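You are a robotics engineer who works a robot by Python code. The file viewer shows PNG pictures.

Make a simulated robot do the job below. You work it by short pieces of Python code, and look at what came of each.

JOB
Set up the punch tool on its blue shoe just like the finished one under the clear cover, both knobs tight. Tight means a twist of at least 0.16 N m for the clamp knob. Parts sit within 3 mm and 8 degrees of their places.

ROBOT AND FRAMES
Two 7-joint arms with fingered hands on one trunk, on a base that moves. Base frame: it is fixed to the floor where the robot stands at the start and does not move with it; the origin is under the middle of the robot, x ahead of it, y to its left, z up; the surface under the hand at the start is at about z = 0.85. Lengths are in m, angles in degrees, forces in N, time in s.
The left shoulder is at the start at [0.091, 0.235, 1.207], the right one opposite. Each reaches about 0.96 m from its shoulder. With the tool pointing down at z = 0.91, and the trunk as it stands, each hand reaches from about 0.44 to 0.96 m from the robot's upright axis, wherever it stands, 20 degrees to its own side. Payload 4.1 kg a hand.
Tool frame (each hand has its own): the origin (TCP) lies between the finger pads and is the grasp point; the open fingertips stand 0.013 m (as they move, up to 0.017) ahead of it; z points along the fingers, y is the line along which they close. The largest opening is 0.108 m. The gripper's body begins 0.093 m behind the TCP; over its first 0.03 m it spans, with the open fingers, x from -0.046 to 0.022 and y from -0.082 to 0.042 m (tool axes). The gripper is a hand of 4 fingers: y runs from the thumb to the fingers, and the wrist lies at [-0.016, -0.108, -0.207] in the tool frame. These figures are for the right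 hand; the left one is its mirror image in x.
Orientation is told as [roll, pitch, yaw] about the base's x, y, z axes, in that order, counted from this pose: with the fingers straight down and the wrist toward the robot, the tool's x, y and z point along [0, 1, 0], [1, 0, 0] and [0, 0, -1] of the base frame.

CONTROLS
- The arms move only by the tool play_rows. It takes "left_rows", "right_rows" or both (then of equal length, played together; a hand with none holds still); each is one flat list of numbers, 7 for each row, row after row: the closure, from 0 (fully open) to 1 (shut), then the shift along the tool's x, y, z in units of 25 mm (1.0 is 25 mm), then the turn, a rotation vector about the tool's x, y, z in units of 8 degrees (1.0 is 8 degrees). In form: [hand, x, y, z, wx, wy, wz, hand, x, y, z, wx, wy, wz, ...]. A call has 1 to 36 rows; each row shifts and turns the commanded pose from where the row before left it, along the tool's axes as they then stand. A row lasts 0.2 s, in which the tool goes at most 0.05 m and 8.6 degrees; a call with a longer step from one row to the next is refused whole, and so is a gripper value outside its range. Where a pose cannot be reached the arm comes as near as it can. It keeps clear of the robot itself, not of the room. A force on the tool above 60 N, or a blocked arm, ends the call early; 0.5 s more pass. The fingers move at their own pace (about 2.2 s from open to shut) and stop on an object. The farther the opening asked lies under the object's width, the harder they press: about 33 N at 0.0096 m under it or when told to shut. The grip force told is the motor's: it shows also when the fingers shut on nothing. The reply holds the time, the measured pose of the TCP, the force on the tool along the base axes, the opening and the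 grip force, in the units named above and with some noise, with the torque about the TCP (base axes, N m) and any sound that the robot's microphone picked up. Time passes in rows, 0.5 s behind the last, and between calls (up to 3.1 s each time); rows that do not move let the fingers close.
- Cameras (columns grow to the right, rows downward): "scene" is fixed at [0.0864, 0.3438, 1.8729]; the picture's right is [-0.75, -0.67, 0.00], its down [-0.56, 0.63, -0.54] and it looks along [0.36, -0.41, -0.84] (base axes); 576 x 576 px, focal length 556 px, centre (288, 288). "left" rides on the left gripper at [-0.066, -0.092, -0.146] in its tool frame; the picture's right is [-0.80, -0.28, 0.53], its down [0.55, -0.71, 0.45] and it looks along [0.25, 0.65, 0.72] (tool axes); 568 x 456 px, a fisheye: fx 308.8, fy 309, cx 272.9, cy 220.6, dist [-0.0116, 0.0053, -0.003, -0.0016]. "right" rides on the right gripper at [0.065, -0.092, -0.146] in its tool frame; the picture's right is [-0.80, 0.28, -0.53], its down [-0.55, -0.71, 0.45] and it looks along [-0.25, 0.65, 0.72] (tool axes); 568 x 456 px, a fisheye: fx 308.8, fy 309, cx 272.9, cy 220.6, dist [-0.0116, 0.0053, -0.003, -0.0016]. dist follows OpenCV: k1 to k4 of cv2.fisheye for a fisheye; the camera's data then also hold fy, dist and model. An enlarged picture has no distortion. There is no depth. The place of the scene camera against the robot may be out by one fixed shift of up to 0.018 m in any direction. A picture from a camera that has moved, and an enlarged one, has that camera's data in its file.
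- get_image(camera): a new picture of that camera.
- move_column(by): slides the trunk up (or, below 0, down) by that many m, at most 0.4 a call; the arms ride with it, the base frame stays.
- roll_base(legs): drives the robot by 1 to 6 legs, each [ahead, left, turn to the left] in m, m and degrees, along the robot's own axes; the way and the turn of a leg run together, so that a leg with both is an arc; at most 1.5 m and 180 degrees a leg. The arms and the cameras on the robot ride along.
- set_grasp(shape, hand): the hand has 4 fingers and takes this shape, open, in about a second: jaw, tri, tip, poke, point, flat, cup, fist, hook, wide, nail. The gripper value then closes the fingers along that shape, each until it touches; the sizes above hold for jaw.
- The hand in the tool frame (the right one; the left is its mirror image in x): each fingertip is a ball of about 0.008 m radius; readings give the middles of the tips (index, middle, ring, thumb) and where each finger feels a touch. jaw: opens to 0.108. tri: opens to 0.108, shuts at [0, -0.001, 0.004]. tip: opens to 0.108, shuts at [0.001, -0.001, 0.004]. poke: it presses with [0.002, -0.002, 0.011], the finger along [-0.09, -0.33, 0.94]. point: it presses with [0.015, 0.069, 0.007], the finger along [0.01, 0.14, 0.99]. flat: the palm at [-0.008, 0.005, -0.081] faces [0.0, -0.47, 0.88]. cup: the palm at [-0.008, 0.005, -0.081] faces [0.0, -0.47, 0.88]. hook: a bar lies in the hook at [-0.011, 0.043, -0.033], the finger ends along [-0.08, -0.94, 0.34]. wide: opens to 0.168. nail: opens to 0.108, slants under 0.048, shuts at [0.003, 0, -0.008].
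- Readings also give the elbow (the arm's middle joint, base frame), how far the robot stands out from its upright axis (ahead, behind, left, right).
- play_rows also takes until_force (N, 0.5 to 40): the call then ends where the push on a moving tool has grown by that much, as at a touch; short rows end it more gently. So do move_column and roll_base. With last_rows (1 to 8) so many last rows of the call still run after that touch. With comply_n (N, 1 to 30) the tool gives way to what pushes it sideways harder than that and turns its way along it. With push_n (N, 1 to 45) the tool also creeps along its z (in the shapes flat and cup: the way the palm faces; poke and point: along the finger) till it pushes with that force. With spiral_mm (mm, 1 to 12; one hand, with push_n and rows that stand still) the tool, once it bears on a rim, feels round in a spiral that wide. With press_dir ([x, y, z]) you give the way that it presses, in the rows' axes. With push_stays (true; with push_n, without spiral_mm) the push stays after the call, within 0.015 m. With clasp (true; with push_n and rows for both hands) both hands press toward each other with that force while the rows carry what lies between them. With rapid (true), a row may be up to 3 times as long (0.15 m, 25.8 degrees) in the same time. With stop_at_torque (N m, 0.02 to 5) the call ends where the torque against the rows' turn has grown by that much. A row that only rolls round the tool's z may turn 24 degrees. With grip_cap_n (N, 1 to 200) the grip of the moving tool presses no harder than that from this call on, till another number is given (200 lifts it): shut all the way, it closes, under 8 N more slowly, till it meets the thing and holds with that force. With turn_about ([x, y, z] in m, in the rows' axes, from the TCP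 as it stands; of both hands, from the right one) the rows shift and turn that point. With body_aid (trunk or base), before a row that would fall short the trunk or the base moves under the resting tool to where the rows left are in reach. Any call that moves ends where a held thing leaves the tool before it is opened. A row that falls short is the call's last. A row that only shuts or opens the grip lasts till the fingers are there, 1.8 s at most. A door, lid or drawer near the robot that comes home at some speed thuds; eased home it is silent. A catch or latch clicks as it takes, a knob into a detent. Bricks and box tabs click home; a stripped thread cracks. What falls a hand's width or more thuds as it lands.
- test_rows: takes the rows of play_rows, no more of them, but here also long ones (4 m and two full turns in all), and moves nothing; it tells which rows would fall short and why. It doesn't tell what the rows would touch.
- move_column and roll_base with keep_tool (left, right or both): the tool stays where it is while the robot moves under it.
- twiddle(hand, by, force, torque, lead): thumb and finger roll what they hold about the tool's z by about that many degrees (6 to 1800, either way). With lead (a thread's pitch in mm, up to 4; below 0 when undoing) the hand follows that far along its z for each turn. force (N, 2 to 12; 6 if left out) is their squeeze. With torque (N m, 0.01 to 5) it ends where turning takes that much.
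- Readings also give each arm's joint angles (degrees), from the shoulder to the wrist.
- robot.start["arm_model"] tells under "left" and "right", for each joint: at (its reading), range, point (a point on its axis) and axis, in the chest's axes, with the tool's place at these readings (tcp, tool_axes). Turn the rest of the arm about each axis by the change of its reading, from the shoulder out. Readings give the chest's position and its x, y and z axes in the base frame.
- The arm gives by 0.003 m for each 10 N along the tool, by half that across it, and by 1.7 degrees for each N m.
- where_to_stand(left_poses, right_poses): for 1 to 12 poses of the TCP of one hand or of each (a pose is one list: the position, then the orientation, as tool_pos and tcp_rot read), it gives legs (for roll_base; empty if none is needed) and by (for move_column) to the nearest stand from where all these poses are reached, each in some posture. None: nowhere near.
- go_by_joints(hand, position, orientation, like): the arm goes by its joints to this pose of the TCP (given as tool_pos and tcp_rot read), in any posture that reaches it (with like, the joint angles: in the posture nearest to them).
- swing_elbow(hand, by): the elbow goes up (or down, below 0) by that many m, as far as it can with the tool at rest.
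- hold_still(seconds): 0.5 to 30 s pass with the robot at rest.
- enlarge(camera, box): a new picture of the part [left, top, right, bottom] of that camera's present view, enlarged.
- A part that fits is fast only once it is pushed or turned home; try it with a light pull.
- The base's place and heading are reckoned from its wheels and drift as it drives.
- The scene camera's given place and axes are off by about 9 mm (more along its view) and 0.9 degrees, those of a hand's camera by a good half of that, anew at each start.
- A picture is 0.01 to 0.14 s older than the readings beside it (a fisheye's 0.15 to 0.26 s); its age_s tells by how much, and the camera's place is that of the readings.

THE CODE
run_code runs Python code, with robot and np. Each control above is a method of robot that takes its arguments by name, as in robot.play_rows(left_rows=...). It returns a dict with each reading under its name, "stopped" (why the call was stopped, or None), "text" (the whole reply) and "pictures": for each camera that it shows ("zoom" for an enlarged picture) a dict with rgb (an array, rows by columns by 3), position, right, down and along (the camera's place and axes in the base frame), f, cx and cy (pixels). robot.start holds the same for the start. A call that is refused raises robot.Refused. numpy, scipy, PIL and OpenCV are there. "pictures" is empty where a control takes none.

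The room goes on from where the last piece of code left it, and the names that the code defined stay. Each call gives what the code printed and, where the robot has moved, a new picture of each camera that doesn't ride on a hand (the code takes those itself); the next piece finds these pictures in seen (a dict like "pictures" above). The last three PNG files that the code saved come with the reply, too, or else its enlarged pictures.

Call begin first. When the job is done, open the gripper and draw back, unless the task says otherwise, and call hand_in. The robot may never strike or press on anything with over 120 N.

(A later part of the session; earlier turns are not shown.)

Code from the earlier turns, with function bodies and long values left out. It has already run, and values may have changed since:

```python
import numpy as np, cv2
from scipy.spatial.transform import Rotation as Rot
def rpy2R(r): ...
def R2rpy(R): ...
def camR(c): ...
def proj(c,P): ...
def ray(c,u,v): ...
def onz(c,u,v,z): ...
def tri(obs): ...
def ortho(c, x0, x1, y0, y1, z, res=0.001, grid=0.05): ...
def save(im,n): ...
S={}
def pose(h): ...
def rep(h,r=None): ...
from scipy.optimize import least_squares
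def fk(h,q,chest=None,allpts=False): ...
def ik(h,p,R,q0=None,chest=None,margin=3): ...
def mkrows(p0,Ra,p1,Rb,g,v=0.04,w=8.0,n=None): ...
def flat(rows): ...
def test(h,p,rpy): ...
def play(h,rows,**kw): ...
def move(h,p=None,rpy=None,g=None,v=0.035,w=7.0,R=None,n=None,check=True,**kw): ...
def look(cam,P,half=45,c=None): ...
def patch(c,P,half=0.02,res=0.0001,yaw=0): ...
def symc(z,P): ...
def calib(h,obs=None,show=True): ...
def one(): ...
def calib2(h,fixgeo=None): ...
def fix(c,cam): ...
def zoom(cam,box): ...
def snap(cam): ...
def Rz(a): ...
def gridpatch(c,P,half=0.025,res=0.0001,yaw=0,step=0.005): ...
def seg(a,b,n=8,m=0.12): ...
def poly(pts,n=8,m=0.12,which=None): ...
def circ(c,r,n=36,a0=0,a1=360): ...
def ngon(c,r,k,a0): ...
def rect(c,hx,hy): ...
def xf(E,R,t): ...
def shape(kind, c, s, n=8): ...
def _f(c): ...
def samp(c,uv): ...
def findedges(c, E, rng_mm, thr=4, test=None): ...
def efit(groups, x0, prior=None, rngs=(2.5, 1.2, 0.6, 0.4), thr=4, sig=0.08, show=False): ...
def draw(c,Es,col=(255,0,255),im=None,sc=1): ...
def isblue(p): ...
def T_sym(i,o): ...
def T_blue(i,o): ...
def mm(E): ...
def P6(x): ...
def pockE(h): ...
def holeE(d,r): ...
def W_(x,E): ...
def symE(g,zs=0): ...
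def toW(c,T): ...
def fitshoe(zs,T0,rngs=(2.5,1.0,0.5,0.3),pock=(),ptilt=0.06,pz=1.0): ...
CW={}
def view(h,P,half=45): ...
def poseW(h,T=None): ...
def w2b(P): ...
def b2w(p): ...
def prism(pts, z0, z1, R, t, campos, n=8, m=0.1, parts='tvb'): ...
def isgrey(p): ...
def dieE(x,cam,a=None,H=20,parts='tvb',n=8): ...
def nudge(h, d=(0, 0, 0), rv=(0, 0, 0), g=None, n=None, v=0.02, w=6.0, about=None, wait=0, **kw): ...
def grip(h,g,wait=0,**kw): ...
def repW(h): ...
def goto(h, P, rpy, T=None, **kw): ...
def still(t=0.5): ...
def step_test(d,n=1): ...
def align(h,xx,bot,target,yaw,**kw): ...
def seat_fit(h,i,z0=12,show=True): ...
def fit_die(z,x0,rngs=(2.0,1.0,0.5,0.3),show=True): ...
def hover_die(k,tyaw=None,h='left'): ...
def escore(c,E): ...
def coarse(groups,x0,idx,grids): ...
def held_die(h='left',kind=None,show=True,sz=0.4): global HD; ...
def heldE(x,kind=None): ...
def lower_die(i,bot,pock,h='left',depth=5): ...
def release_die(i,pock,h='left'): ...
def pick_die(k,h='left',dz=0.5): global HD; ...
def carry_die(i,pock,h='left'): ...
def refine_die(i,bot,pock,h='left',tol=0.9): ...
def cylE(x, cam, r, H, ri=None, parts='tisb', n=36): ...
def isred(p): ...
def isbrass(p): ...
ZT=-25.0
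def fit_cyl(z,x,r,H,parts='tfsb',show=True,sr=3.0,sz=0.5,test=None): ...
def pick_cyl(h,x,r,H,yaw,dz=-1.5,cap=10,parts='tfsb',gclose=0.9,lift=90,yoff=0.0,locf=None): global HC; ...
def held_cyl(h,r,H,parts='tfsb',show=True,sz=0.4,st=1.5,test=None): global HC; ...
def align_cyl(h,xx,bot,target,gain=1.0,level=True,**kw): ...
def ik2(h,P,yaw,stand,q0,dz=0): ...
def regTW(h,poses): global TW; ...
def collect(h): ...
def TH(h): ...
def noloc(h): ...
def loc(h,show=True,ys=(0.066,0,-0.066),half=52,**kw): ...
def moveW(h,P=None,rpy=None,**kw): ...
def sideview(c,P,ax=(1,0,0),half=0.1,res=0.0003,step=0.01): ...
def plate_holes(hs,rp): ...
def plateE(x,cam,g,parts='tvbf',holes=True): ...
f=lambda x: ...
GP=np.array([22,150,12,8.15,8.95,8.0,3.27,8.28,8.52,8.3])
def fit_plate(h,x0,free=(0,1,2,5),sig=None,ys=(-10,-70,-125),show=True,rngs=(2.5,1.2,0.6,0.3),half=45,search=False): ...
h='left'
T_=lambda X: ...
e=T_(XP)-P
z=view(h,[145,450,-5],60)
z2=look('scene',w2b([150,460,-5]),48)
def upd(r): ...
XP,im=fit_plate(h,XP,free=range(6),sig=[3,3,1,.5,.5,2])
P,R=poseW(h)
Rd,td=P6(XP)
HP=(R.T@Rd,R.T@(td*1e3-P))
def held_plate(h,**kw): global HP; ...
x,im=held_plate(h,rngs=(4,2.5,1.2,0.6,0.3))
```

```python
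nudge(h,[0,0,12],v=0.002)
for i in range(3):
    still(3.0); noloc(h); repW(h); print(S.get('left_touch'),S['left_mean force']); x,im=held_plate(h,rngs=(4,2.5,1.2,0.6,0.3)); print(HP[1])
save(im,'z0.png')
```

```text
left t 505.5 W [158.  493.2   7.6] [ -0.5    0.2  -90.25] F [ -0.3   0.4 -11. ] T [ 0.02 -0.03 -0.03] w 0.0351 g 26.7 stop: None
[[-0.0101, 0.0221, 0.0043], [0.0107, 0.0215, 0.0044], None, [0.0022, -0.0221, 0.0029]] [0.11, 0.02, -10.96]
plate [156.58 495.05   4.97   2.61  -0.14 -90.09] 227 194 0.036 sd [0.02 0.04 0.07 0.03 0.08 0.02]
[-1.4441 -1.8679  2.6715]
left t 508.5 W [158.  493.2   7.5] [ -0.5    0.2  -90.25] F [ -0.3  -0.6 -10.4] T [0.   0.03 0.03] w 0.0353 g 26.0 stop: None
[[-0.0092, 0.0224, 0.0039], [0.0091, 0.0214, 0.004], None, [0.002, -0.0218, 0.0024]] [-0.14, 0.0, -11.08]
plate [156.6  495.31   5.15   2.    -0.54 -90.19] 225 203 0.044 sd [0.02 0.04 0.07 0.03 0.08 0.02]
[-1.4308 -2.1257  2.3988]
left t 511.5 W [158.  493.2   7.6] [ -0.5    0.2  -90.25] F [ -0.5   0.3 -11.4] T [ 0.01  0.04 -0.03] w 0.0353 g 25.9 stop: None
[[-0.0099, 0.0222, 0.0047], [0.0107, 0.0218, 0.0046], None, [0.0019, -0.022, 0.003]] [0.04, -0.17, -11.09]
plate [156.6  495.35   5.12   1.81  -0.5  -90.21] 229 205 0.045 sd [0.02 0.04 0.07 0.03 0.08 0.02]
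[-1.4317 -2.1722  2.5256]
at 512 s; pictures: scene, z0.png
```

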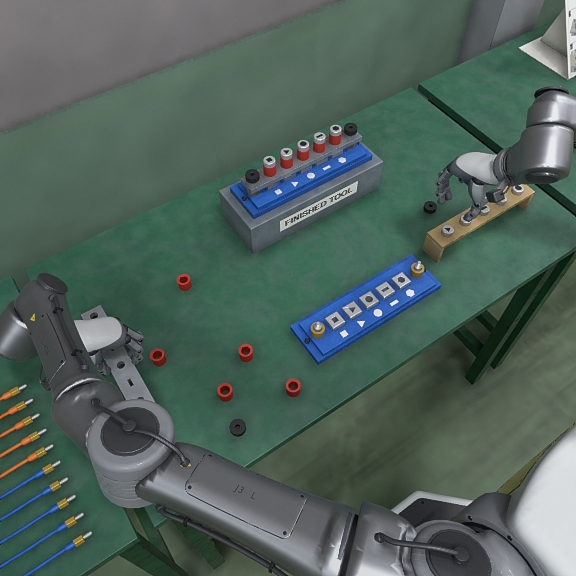

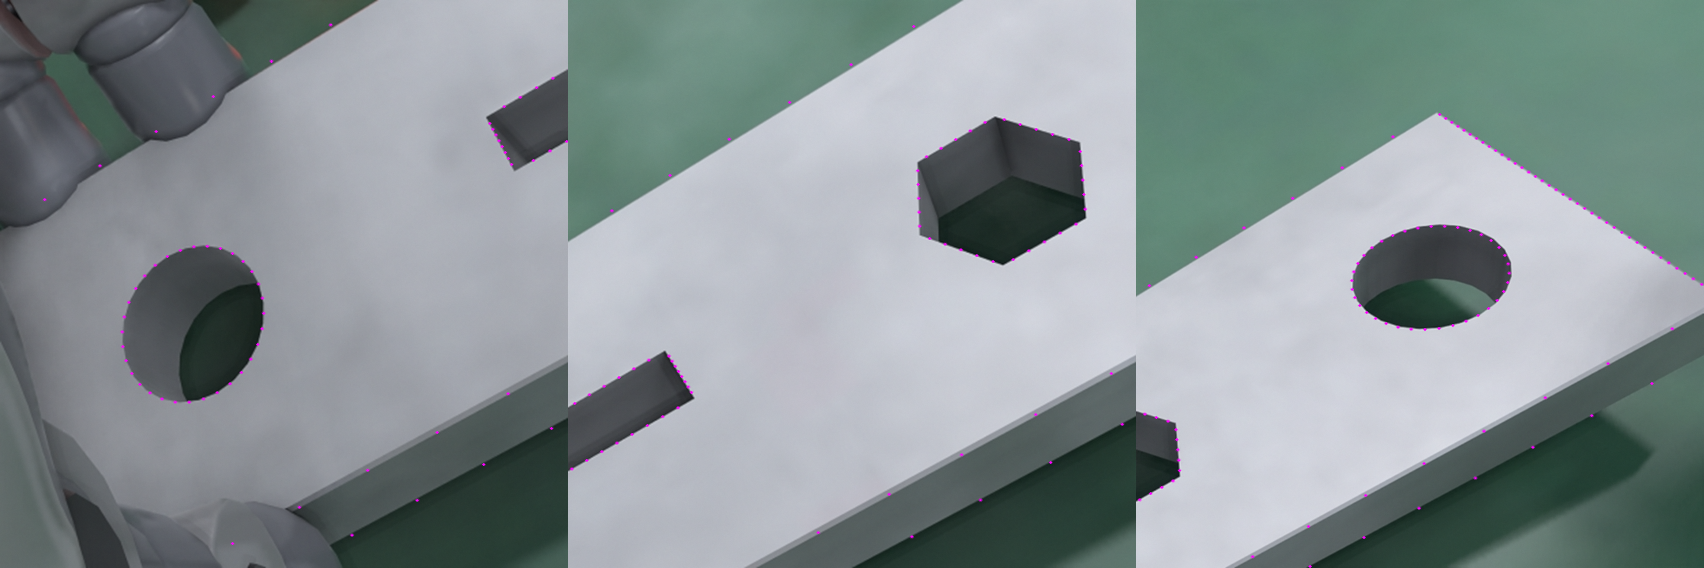

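```python
nudge(h,[0,0,-12],v=0.002); nudge(h,[0,0,-12],v=0.001,until_force=10); repW(h)
grip(h,0.52,wait=1); nudge(h,[0,0,4],v=0.002); still(); noloc(h); XP,im=fit_plate(h,[156.6,494.5,-13.2,0.28,0,-90.1],free=range(6),sig=[3,3,1,.15,.15,2]); repW(h)
P,R=poseW(h)
nudge(h,[(XP[0]-0.6-P[0])*0.7,(XP[1]+0.3-P[1])*0.7,0],[-1.2,0.5,0]); still(); noloc(h); XP,im=fit_plate(h,XP,free=range(6),sig=[3,3,1,.15,.15,2]); repW(h)
r=grip(h,0.52,wait=9,push_n=7); repW(h); print(S.get('left_touch')); noloc(h); XP,im=fit_plate(h,XP,free=range(6),sig=[3,3,1,.15,.15,2]); P,R=poseW(h); print(R.T@(XP[:3]-P))
save(im,'z0.png')
```

```text
STOPPED stopped in row 12 (left hand): the force on the tool changed by as much as was asked; the commanded pose now lies on the row's line, as far along as the tool got
left t 516.5 W [157.1 493.9 -11. ] [ -0.5    0.2  -90.25] F [-1.1 -0.4 -6.5] T [ 0.01  0.   -0.07] w 0.0355 g 26.4 stop: stopped in row 12 (left hand): the force on the tool changed by as much as was asked; the commanded pose now lies on the row's line, as far along as the tool got
plate [153.51 493.27 -12.59   0.25  -0.18 -89.76] 235 201 0.039 sd [0.01 0.04 0.07 0.03 0.08 0.02]
left t 520.6 W [158.2 493.4  -7.7] [ -0.4    0.2  -90.15] F [0.3 0.3 0.3] T [ 0.01 -0.01 -0.02] w 0.0526 g 0.1 stop: None
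plate [152.05 493.63 -13.51   0.29  -0.29 -89.93] 234 201 0.039 sd [0.01 0.04 0.06 0.03 0.08 0.02]
left t 521.8 W [154.5 494.9  -8.2] [ -0.6   -0.8  -90.15] F [ 0.   0.  -0.4] T [ 0.01 -0.03  0.  ] w 0.0526 g 0.1 stop: None
left t 524.3 W [154.6 493.4 -11.7] [ -0.6   -0.5  -90.05] F [-0.6  1.2  4.9] T [ 0.19  0.01 -0.02] w 0.0527 g 0.2 stop: None
[None, None, None, [-0.0014, -0.038, 0.0133]]
plate [153.5  493.46 -14.07   0.23  -0.37 -89.98] 229 196 0.036 sd [0.01 0.04 0.06 0.03 0.07 0.02]
[-1.0514 -0.0464  2.4066]
at 524 s; pictures: scene, z0.png
```

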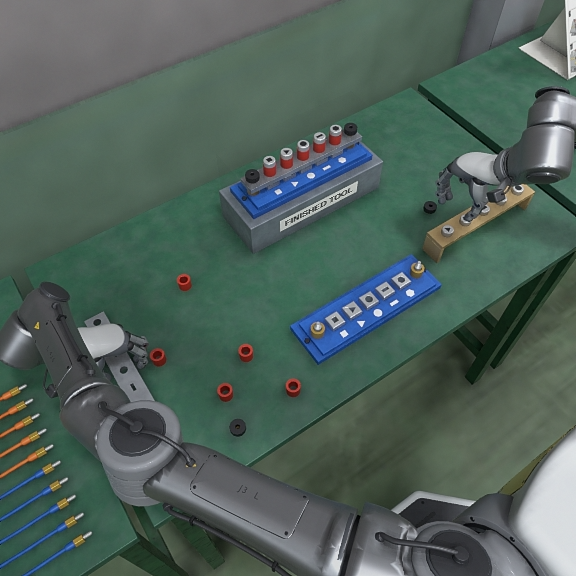

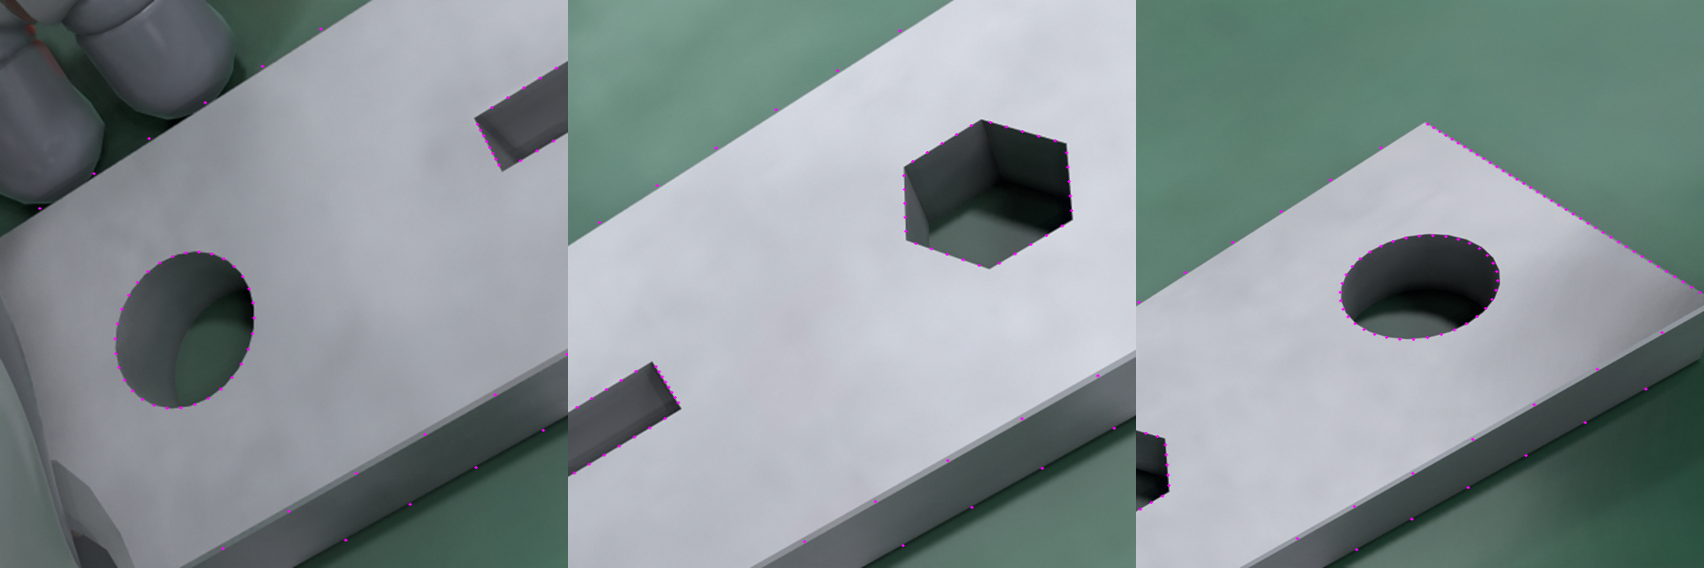

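```python
nudge(h,[0,0,3]); nudge(h,[-1.5,0,0],[0.9,0,0]); grip(h,0.58,wait=1); still(); noloc(h); XP,im=fit_plate(h,XP,free=range(6),sig=[3,3,1,.15,.15,2]); repW(h)
r=grip(h,0.58,wait=11,push_n=12); repW(h); print(S.get('left_touch')); still(); noloc(h); XP,im=fit_plate(h,XP,free=range(6),sig=[3,3,1,.15,.15,2]); P,R=poseW(h); print(R.T@(XP[:3]-P))
grip(h,0.9,wait=3,grip_cap_n=30); still(); noloc(h); XP,im=fit_plate(h,XP,free=range(6),sig=[3,3,1,.5,.5,2]); repW(h); print(S.get('left_touch'))
P,R=poseW(h); Rd,td=P6(XP); HP=(R.T@Rd,R.T@(td*1e3-P)); print('plate in tool',HP[1])
nudge(h,[0,0,20],v=0.002)
for i in range(2):
    still(2.0); noloc(h); repW(h); print(S.get('left_touch'),S['left_mean force']); x,im=held_plate(h,rngs=(5,2.5,1.2,0.6,0.3)); print(HP[1])
save(im,'z0.png')
```

```text
plate [154.43 493.31 -13.01   0.34  -0.4  -89.85] 230 200 0.036 sd [0.01 0.04 0.06 0.03 0.07 0.02]
left t 526.8 W [153.  495.2 -11.6] [ -1.    -0.1  -90.25] F [-0.3 -0.2 -0.2] T [ 0.   -0.01  0.05] w 0.0463 g 0.1 stop: None
left t 529.4 W [151.7 494.8 -12.6] [ -0.6   -0.2  -90.05] F [-1.7 -0.7 10.5] T [ 0.01 -0.04 -0.01] w 0.0463 g 0.0 stop: None
[[-0.0119, 0.0277, 0.0093], [0.0143, 0.0288, 0.0118], None, [-0.0011, -0.0353, 0.0126]]
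plate [153.45 493.05 -13.92   0.28  -0.31 -89.85] 227 192 0.035 sd [0.01 0.04 0.07 0.03 0.08 0.02]
[1.9228 1.7897 1.335 ]
plate [154.38 493.37 -12.87   0.24  -0.32 -89.87] 225 193 0.031 sd [0.01 0.04 0.06 0.03 0.09 0.02]
left t 531.7 W [153.2 493.3 -12.5] [ -0.7    0.1  -90.35] F [-0.8 -1.1 10.2] T [0.06 0.02 0.01] w 0.0361 g 29.6 stop: None
[[-0.0095, 0.0235, 0.0062], [0.0098, 0.0235, 0.0043], None, [0.0009, -0.0233, 0.0041]]
plate in tool [ 1.2125 -0.0824  0.3816]
left t 537.0 W [152.9 494.6   1. ] [ -0.8    0.1  -90.25] F [  0.9   0.8 -11. ] T [ 0.01  0.04 -0.06] w 0.034 g 29.4 stop: None
[[-0.0105, 0.0221, 0.0047], [0.0091, 0.0224, 0.0037], None, [0.0025, -0.0224, 0.0033]] [-0.23, -0.02, -11.19]
plate [153.27 494.72  -0.28  -0.89  -0.35 -90.64] 222 190 0.035 sd [0.01 0.04 0.06 0.03 0.1  0.02]
[ 0.4312 -0.1616  1.2969]
left t 539.0 W [152.9 494.6   0.9] [ -0.8    0.1  -90.25] F [ -0.   -0.2 -11. ] T [0.05 0.02 0.  ] w 0.034 g 30.5 stop: None
[[-0.0087, 0.0218, 0.0039], [0.0092, 0.0218, 0.0037], None, [0.0019, -0.0225, 0.0029]] [0.01, -0.01, -10.95]
plate [153.42 494.62  -0.38  -0.64  -0.35 -90.27] 223 193 0.037 sd [0.01 0.04 0.07 0.03 0.09 0.02]
[ 0.5795 -0.0659  1.2997]
at 539 s; pictures: scene, z0.png
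```

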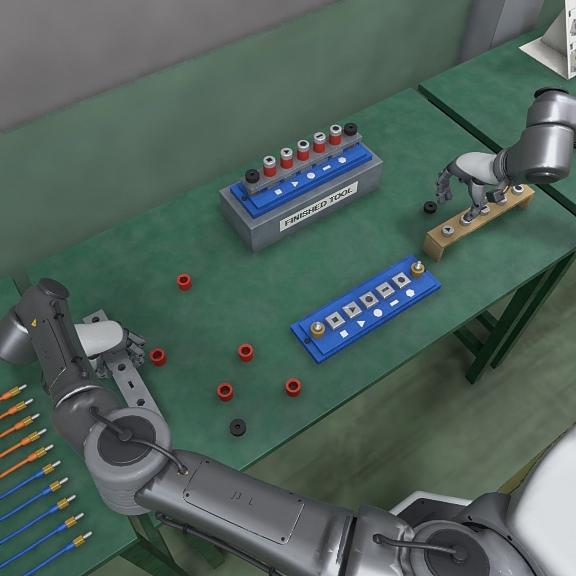

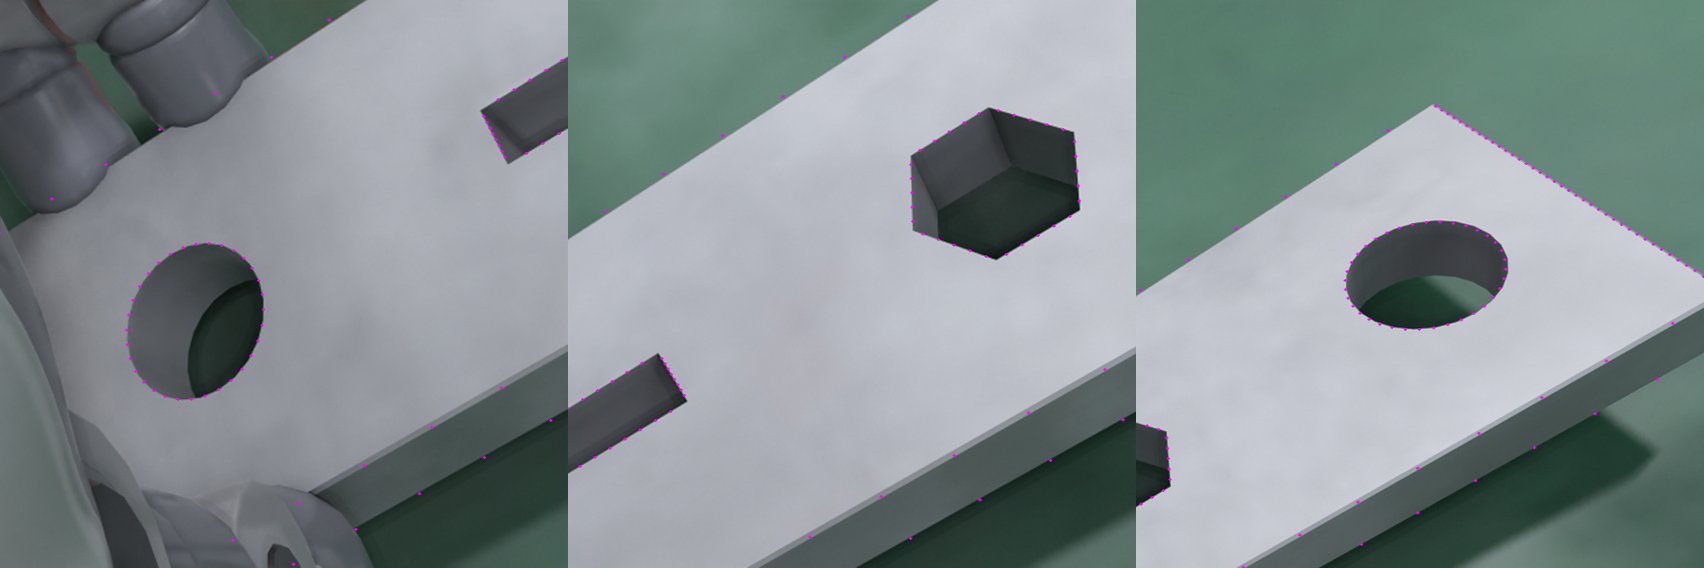

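```python
nudge(h,[0,0,50],v=0.006)
for P,yaw in(([100,370,55],-50),([50,220,75],0),([0,0,75],0)):
    moveW(h,P,[-0.3,0,yaw],v=0.012,w=3); repW(h); print(S.get('left_touch'))
still(); loc(h); x,im=held_plate(h); print(HP[1]); save(im,'z0.png'); save(CW[h]['rgb'],'h.png')
```

```text
left t 545.5 W [100.5 368.   53.3] [ -0.6   -0.1  -50.05] F [  0.1  -0.1 -11.3] T [-0.03  0.    0.03] w 0.033 g 29.8 stop: None
[[-0.0092, 0.022, 0.0057], [0.0087, 0.0223, 0.0043], None, [0.0013, -0.0222, 0.004]]
left t 550.1 W [ 50.  218.9  74.9] [ 0.2  -0.3  -0.25] F [  0.2  -0.1 -12.2] T [ 0.   -0.05 -0.02] w 0.0329 g 30.0 stop: None
[[-0.0101, 0.0221, 0.0045], [0.0095, 0.0227, 0.0041], None, [0.002, -0.0224, 0.003]]
left t 555.3 W [-0.1  1.4 76.3] [-0.5   0.1   0.25] F [ -0.2   0.  -12.1] T [0.   0.02 0.  ] w 0.0321 g 30.5 stop: None
[[-0.0099, 0.0223, 0.0043], [0.0101, 0.0217, 0.0043], None, [0.002, -0.022, 0.0033]]
loc left [-1.34  1.11 -1.01 -0.03  0.01 -0.05] n 206 206 med 0.016 sdz 0.05
plate [ 1.76  1.98 72.02 -1.57  1.31 -1.63] 142 97 0.083 sd [0.06 0.02 0.1  0.06 0.15 0.04]
[1.7286 0.5078 5.3024]
at 556 s; pictures: scene, z0.png, h.png
```

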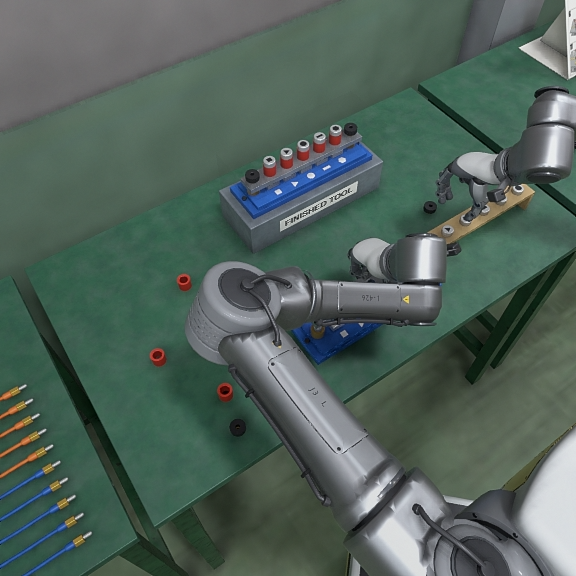

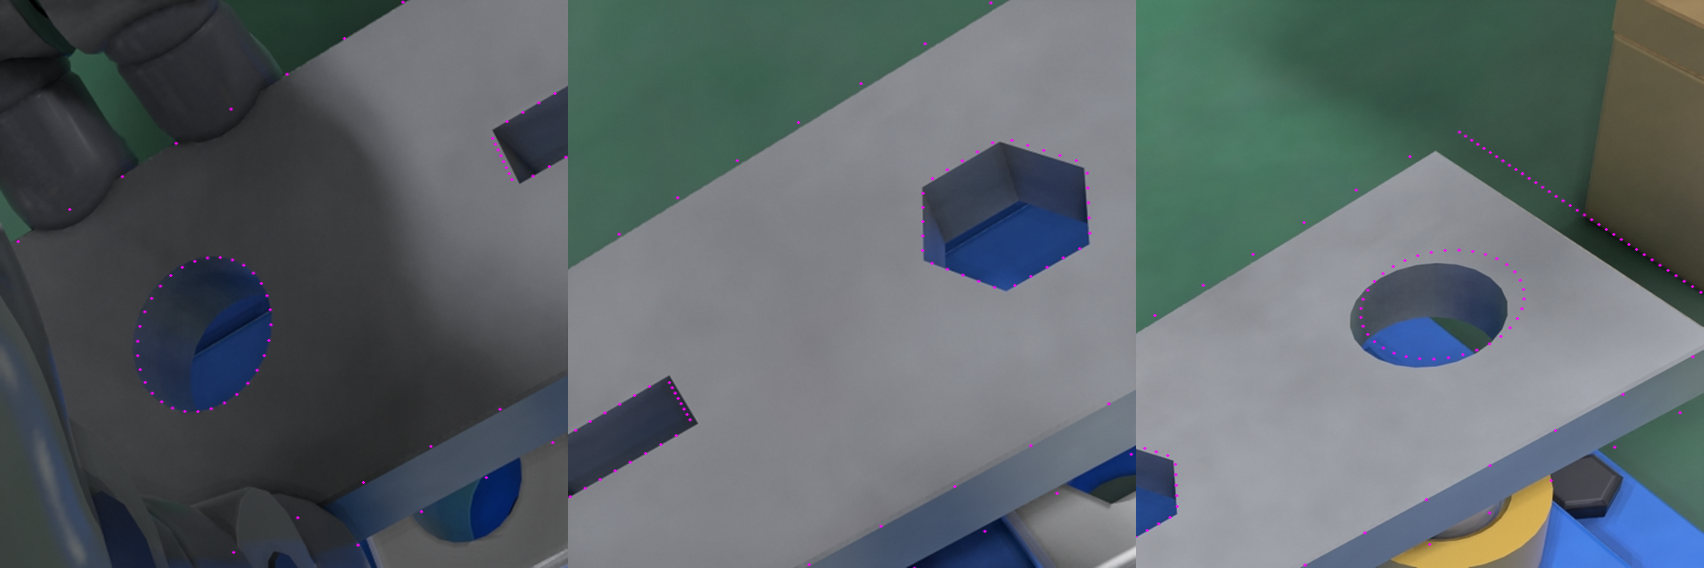

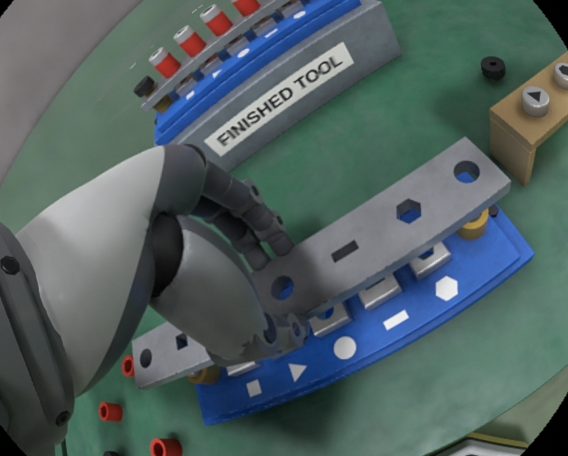

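```python
cw=CW[h]
pts=np.array([[0,132,0],[0,0,0],[0,-44,0],[0,-88,0],[0,-132,0],[22,-150,0],[-22,-150,0]])*1e-3; px=np.array([[146,357],[283,288],[345,251],[409,211],[467,171],[466,138],[511,183]])
s=least_squares(lambda x:np.r_[(proj(cw,pts@P6(x)[0].T+P6(x)[1])-px).ravel(),x[4]/1.0],[0,0,74,0,0,0]); print(s.x,s.fun)
def plateE(x,cam,g,parts='tb',holes=True):
    R,t=P6(x); E=[prism(rect([0,0,0],g[0],g[1]),-g[2],0,R,t,cam['position'],n=40,m=0.02,parts=parts.replace('f',''))]
    if holes: E.append(plate_holes({'sq':g[3],'tri':g[4],'rnd':g[5],'slot':g[6:8],'hex':g[8]},g[9]))
    return xf(mm(np.vstack(E)),R,t)
P,R=poseW(h); Rd,td=P6(s.x); HP=(R.T@Rd,R.T@(td*1e3-P))
x,im=held_plate(h,ys=(125,-20,-125),rngs=(3,2,1.2,0.6,0.3)); print(HP[1]); save(im,'z0.png')
```

```text
[ 1.9324  1.4651 72.5153  1.5082  0.0527 -0.5201] [-0.0918  0.0003 -0.2171 -0.6892  0.3874  0.2229  0.1599  0.5423 -0.0439  1.7291 -0.4395 -0.9936  0.1936 -0.8952  0.0527]
plate [ 1.46  1.78 72.84  1.2   0.66 -0.24] 286 262 0.04 sd [0.01 0.01 0.01 0.01 0.07 0.01]
[1.5199 0.2054 4.4843]
at 556 s; pictures: z0.png
```

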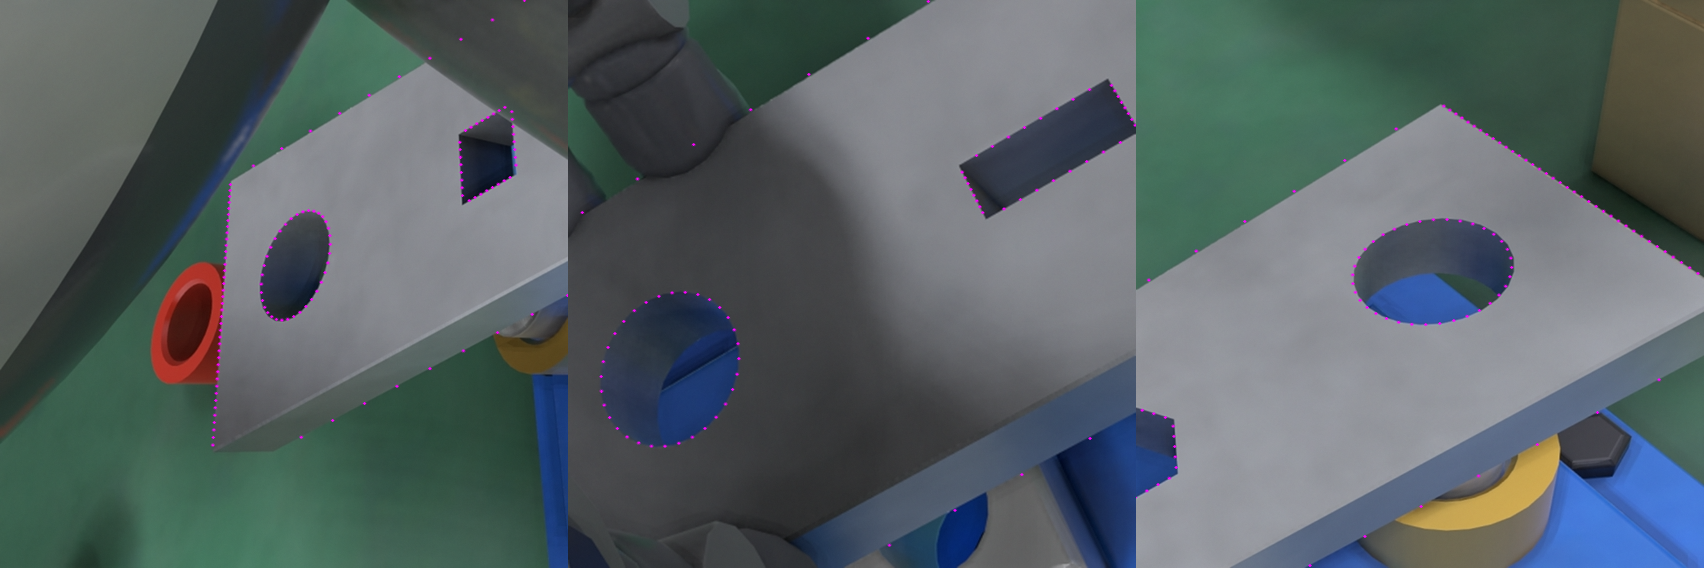

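```python
nudge(h,[-1.46,-1.78,-14],[-1.2,-0.5,0.24],v=0.005); repW(h)
nudge(h,[0,0,-13],v=0.004,until_force=6); repW(h); print(S.get('left_touch'))
still(); loc(h); x,im=held_plate(h,ys=(125,-20,-125),rngs=(4,2,1.2,0.6,0.3)); print(HP[1]); save(im,'z0.png')
```

```text
left t 556.9 W [-0.  -2.8 63.5] [-1.87 -0.21  0.2 ] F [  0.1  -0.3 -11.9] T [-0.02 -0.    0.01] w 0.032 g 30.2 stop: None
left t 558.4 W [-0.4 -1.7 50.7] [-1.87 -0.11  0.2 ] F [ -0.7   0.  -10.8] T [-0.    0.01 -0.02] w 0.0325 g 29.9 stop: None
[[-0.0096, 0.0219, 0.0045], [0.0083, 0.0222, 0.0039], None, [0.0012, -0.0214, 0.003]]
loc left [ 0.09  0.06  0.05 -0.02  0.02 -0.04] n 189 189 med 0.013 sdz 0.05
plate [-0.15 -0.68 45.68 -0.35  0.27 -1.32] 274 250 0.039 sd [0.01 0.02 0.01 0.01 0.07 0.01]
[0.08   1.7872 4.0002]
at 559 s; pictures: scene, z0.png
```

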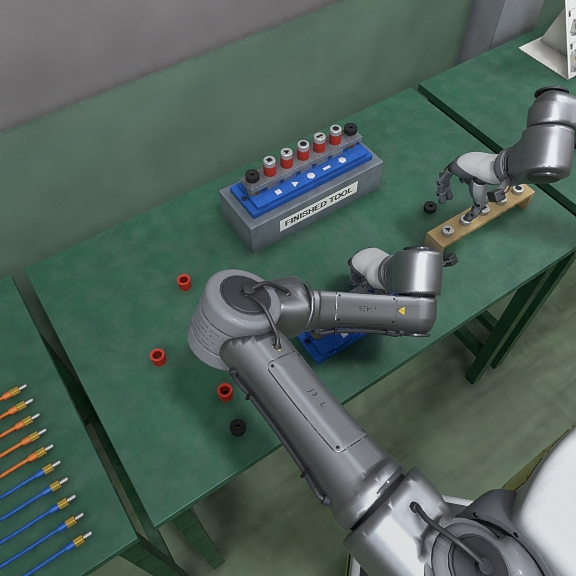

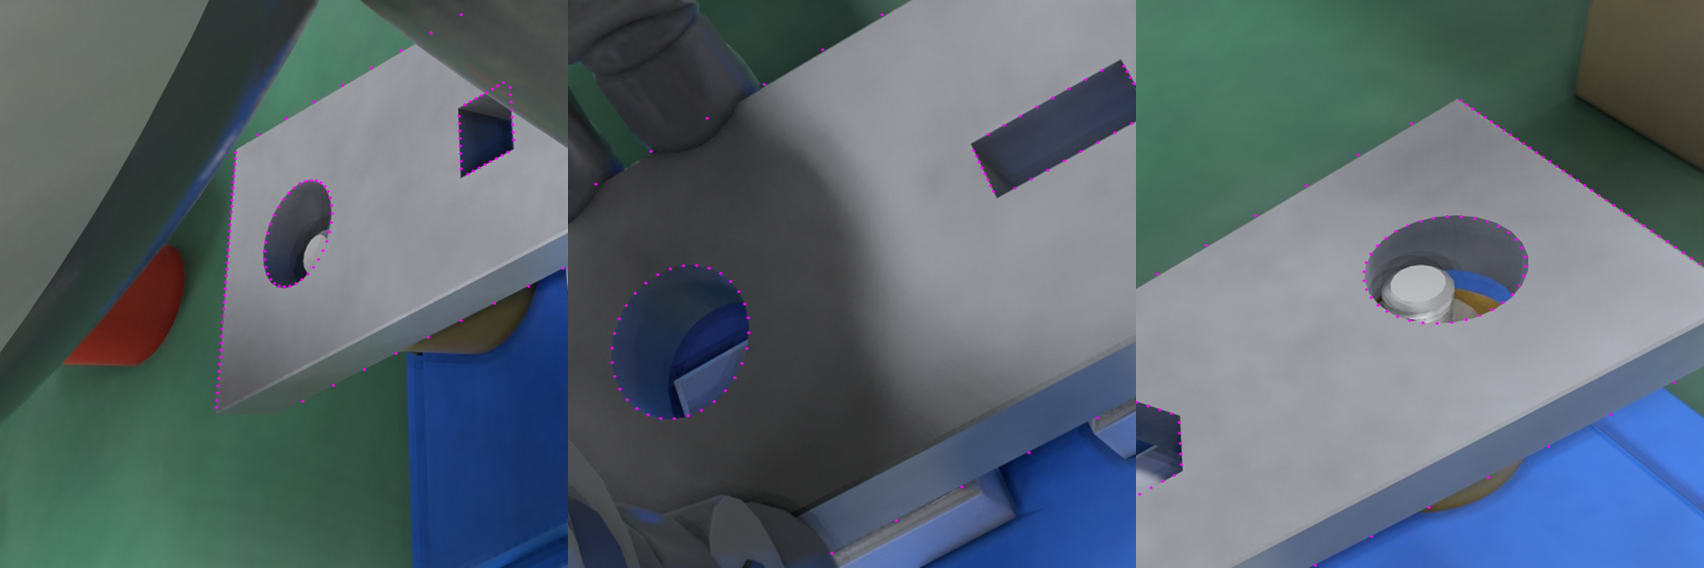

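```python
nudge(h,[0.1,0.6,-2],[0.3,0,1.3]); still(); loc(h); x,im=held_plate(h,ys=(125,-20,-125),rngs=(4,2,1.2,0.6,0.3))
nudge(h,[-x[0]*.5,-x[1]*.5,-18],[0,0,-x[5]*0.7],v=0.002,until_force=9); repW(h); print(S.get('left_touch'))
still(); loc(h); repW(h); x,im=held_plate(h,ys=(125,-20,-125),rngs=(4,2,1.2,0.6,0.3)); print(HP[1]); save(im,'z0.png')
```

```text
loc left [-0.96  0.93  0.8   0.1   0.03 -0.08] n 182 182 med 0.019 sdz 0.05
plate [-0.5  -0.13 43.65  0.17  0.05  0.12] 283 254 0.04 sd [0.01 0.02 0.01 0.01 0.06 0.01]
STOPPED stopped in row 10 (left hand): the force on the tool changed by as much as was asked; the commanded pose now lies on the row's line, as far along as the tool got
left t 562.5 W [ 0.5 -0.9 34.5] [-1.5  -0.32  1.73] F [ 0.3 -0.1 -7.9] T [-0.01 -0.01  0.  ] w 0.0328 g 29.5 stop: stopped in row 10 (left hand): the force on the tool changed by as much as was asked; the commanded pose now lies on the row's line, as far along as the tool got
[[-0.0101, 0.0221, 0.0055], [0.0086, 0.0214, 0.0042], None, [0.0021, -0.0221, 0.0036]]
loc left [-1.11  0.7  -0.96 -0.02  0.02 -0.11] n 168 167 med 0.017 sdz 0.05
left t 563.1 W [ 0.5 -0.6 36.4] [-1.38 -0.33  1.76] F [ 0.3 -0.1 -8.6] T [ 0.01 -0.01 -0.01] w 0.0328 g 30.0 stop: None
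plate [-0.07 -0.24 32.11 -0.04  0.08 -0.04] 265 238 0.032 sd [0.01 0.02 0.01 0.01 0.06 0.01]
[ 0.5149 -0.6355  4.2578]
at 563 s; pictures: scene, z0.png
```

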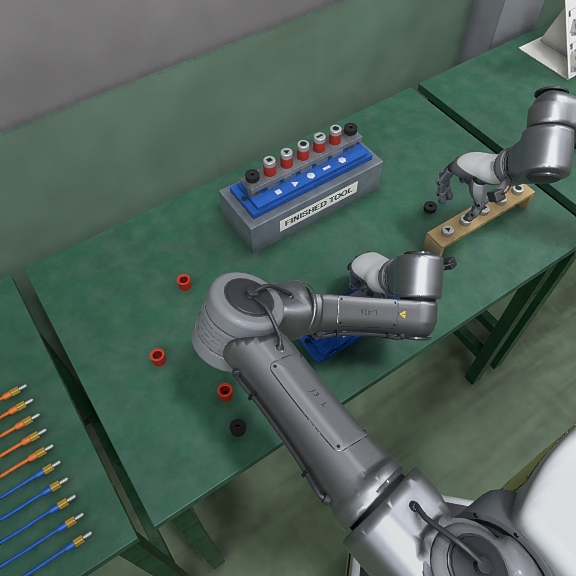

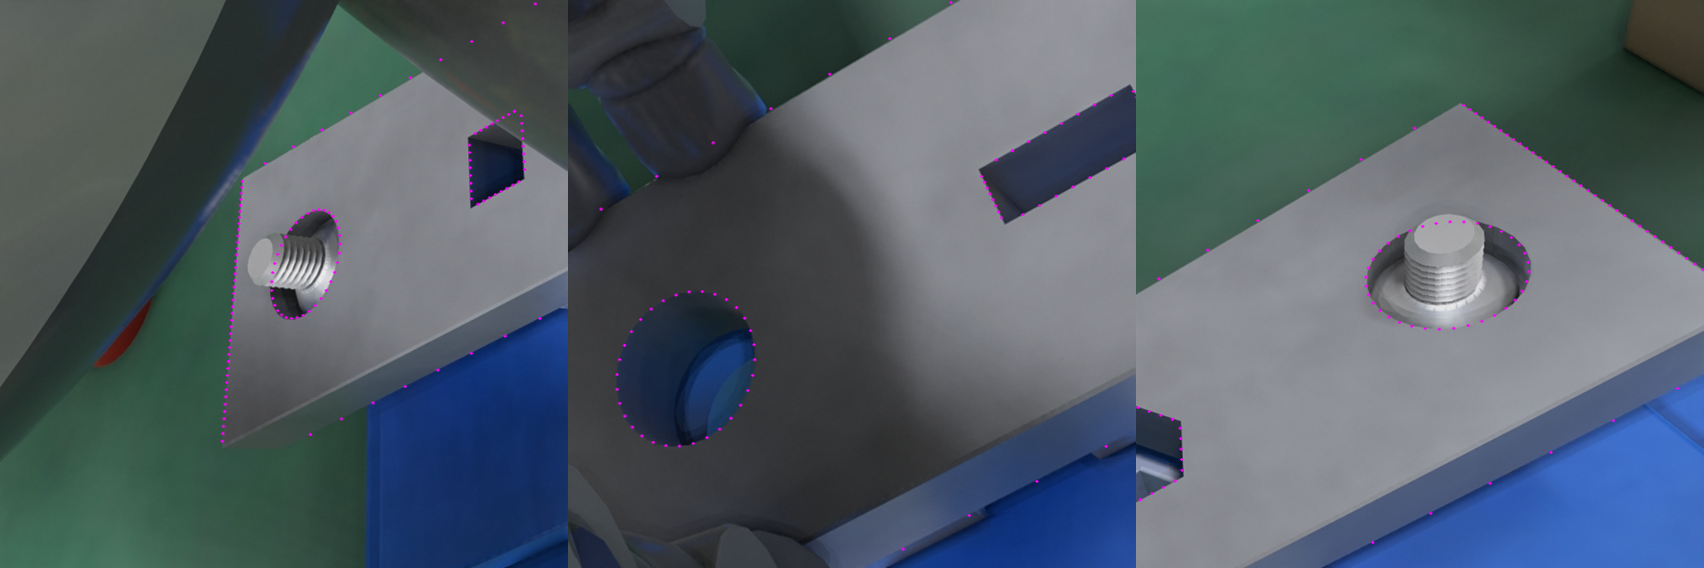

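```python
nudge(h,[0,0,-2.5],v=0.001); repW(h); grip(h,0.45,wait=1); nudge(h,[0,0,60],v=0.01); still(); loc(h)
XPL,im=fit_plate(h,[0,0,32,0,0,0],free=range(6),ys=(90,0,-110)); save(im,'z0.png')
moveW(h,[-20,330,110],[0,0,0]); moveW(h,[-70,390,50],[0,0,-20]); still(); noloc(h); ka=view(h,[-78,365,-12],40)
moveW(h,[-110,450,45],[0,-25,-45]); still(); noloc(h); kb=view(h,[-78,365,-12],25)
save(np.hstack([ka['rgb'],cv2.convertScaleAbs(kb['rgb'],alpha=2)]),'z1.png')
```

```text
left t 564.2 W [ 0.7 -0.7 36.1] [-1.28 -0.53  1.76] F [ 0.4  0.8 -3.8] T [ 0.02 -0.01 -0.03] w 0.0328 g 30.1 stop: None
loc left [-1.01  0.4  -0.72 -0.    0.02  0.14] n 198 198 med 0.02 sdz 0.06
plate [-0.28 -0.16 32.04  0.01  0.04  0.01] 278 254 0.042 sd [0.01 0.01 0.02 0.01 0.08 0.01]
at 576 s; pictures: scene, z0.png, z1.png
```

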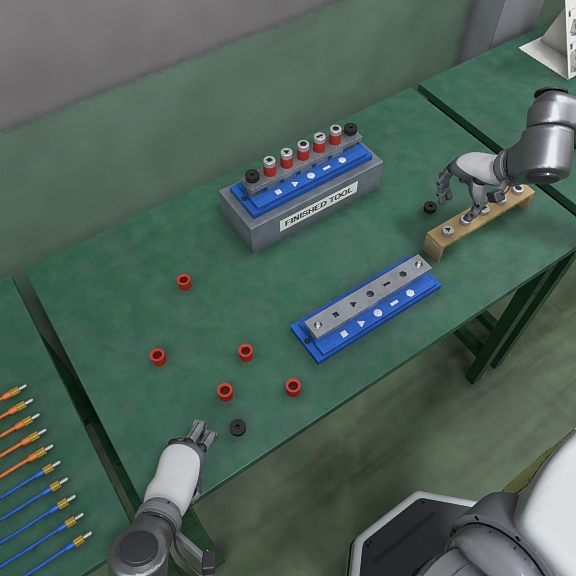

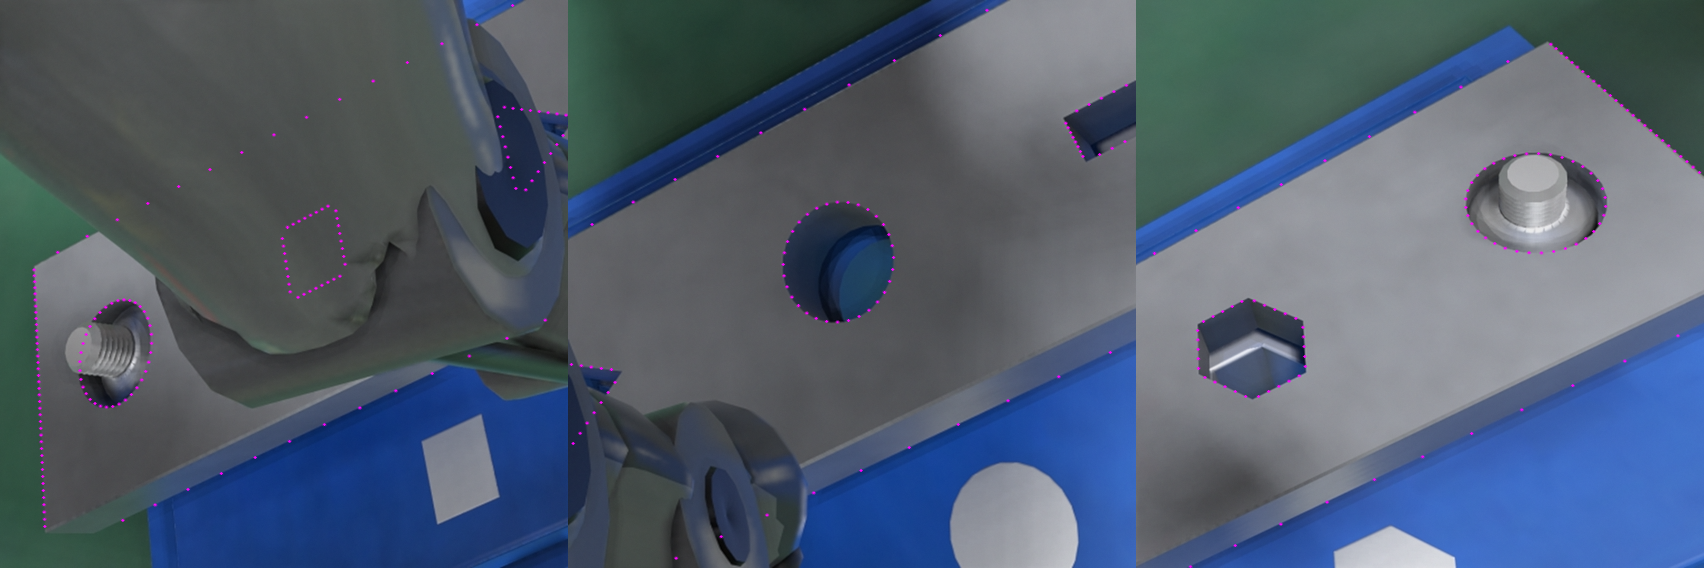

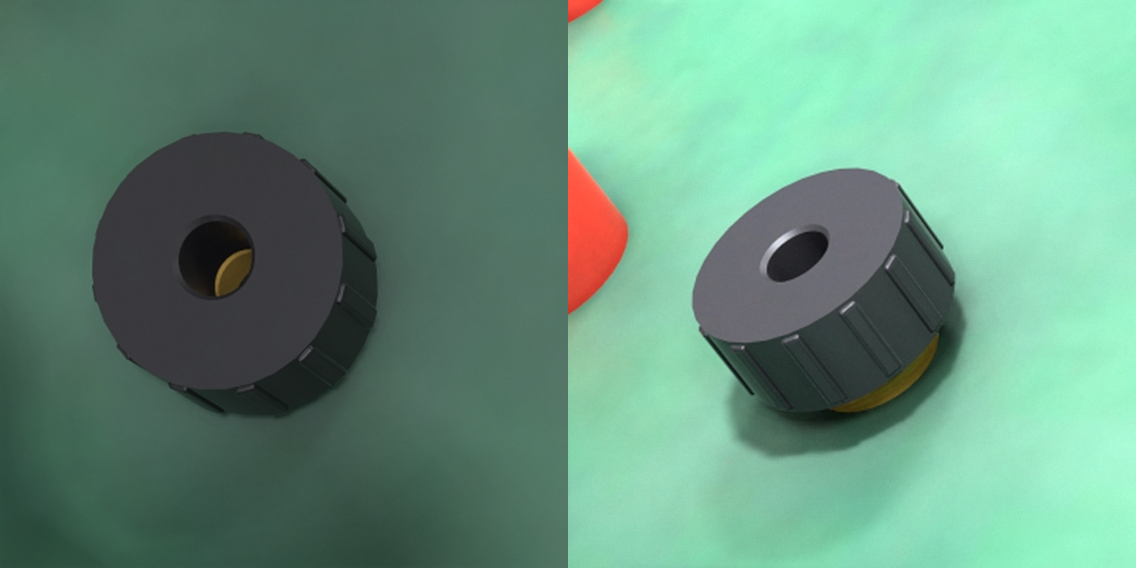

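```python
P,e=tri([(ka,216,257),(kb,794-568,254)]); print(P*1e3,e); P=P*1e3
gr=[(ka,lambda x:cylE([x[0],x[1],x[2],0,0,0],ka,x[3],x[4],x[5],parts='tfi'),None),
    (kb,lambda x:cylE([x[0]+x[8],x[1]+x[9],x[2],0,0,0],kb,x[3],x[4],x[5],parts='tfbi'),None),
    (kb,lambda x:xf(mm(circ([x[0]+x[8],x[1]+x[9],x[2]-x[6]],x[7],16,np.degrees(np.arctan2(*(kb['position'][:2]*1e3-x[:2])[::-1]))-50,np.degrees(np.arctan2(*(kb['position'][:2]*1e3-x[:2])[::-1]))+50)),np.eye(3),np.zeros(3)),None)]
xk,inf=efit(gr,[*P,15,12,4.5,20,10.5,0,0],prior=lambda x:np.r_[x[8:10]/0.7,(x[2]-x[6]-ZT)/0.5],rngs=(2,1,0.5,0.3),thr=2,show=True)
save(np.hstack([draw(ka,gr[0][1](xk)),draw(kb,np.vstack([gr[1][1](xk),gr[2][1](xk)]),im=cv2.convertScaleAbs(kb['rgb'],alpha=2))]),'z1.png')
```

```text
[-76.0351 367.8298  -4.2186] [array([-1.7, -0.3]), array([ 1.5, -0.2])]
[-75.9076 367.9511  -4.9025  15.165   12.2326   4.316   19.5877   8.8041   0.3989  -0.4544] {'n': 200, 'inl': 182, 'med': 0.06311667401787127, 'sd': array([0.1628, 0.0229, 0.344 , 0.0339, 0.059 , 0.0155, 0.1705, 0.2014, 0.2591, 0.3424])}
at 576 s; pictures: z1.png
```

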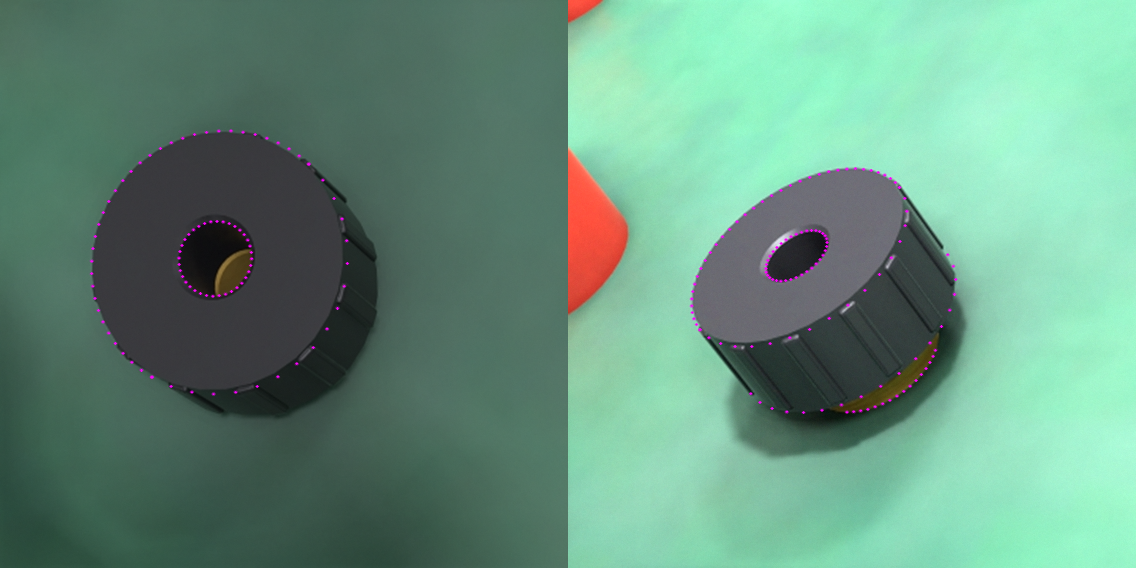

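```python
grip(h,0.55)
moveW(h,[-80,380,60],[0,0,-10])
im0=pick_cyl(h,[-75.9,368,-5],15.1,12,-10,dz=-1.5,cap=10,parts='tfb',lift=95)
moveW(h,[0,132,85],[0,0,0]); still(); loc(h); repW(h)
xx,bot,im=held_cyl(h,15.1,12,parts='tfb'); save(cv2.convertScaleAbs(np.hstack([im0,im]),alpha=1.7),'z0.png')
```

```text
cyl [-75.75 366.96  -5.26] 68 52 0.075
cyl [-74.74 366.38  -5.41] 64 53 0.08
err [ 1.8  0.7 -1. ]
cyl [-75.14 366.74  -5.22] 48 37 0.041
left t 585.9 W [-76.5 365.5  -5.9] [  0.2    0.2  -10.25] F [ 0.2  0.  -0.4] T [-0.01 -0.01  0.03] w 0.0206 g 10.4 stop: None
[[-0.0056, 0.0125, 0.0039], [0.0068, 0.0135, 0.0039], None, [0.0005, -0.0146, 0.0034]]
part in tool [ 1.4199  1.1325 -0.6524]
left t 588.3 W [-73.5 368.5  90.7] [  0.2    0.2  -10.25] F [-0.6  0.6 -0.7] T [-0.01  0.01  0.03] w 0.0201 g 9.9 stop: None
loc left [-0.51  0.69 -0.32  0.01  0.02 -0.05] n 238 238 med 0.015 sdz 0.06
left t 591.9 W [ -2.2 128.9  83.8] [-0.31  0.38  0.31] F [ 0.2 -0.4 -0.4] T [-0.01  0.01 -0.02] w 0.0221 g 9.9 stop: None
cyl [ -1.61 130.22  84.63   0.26   0.66] shift [-0.55 -0.14  0.16  0.77  0.49] bottom [ -1.75 130.27  72.63] 49 42 sd [0.11 0.07 0.2  0.29 0.31]
at 592 s; pictures: scene, z0.png
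```

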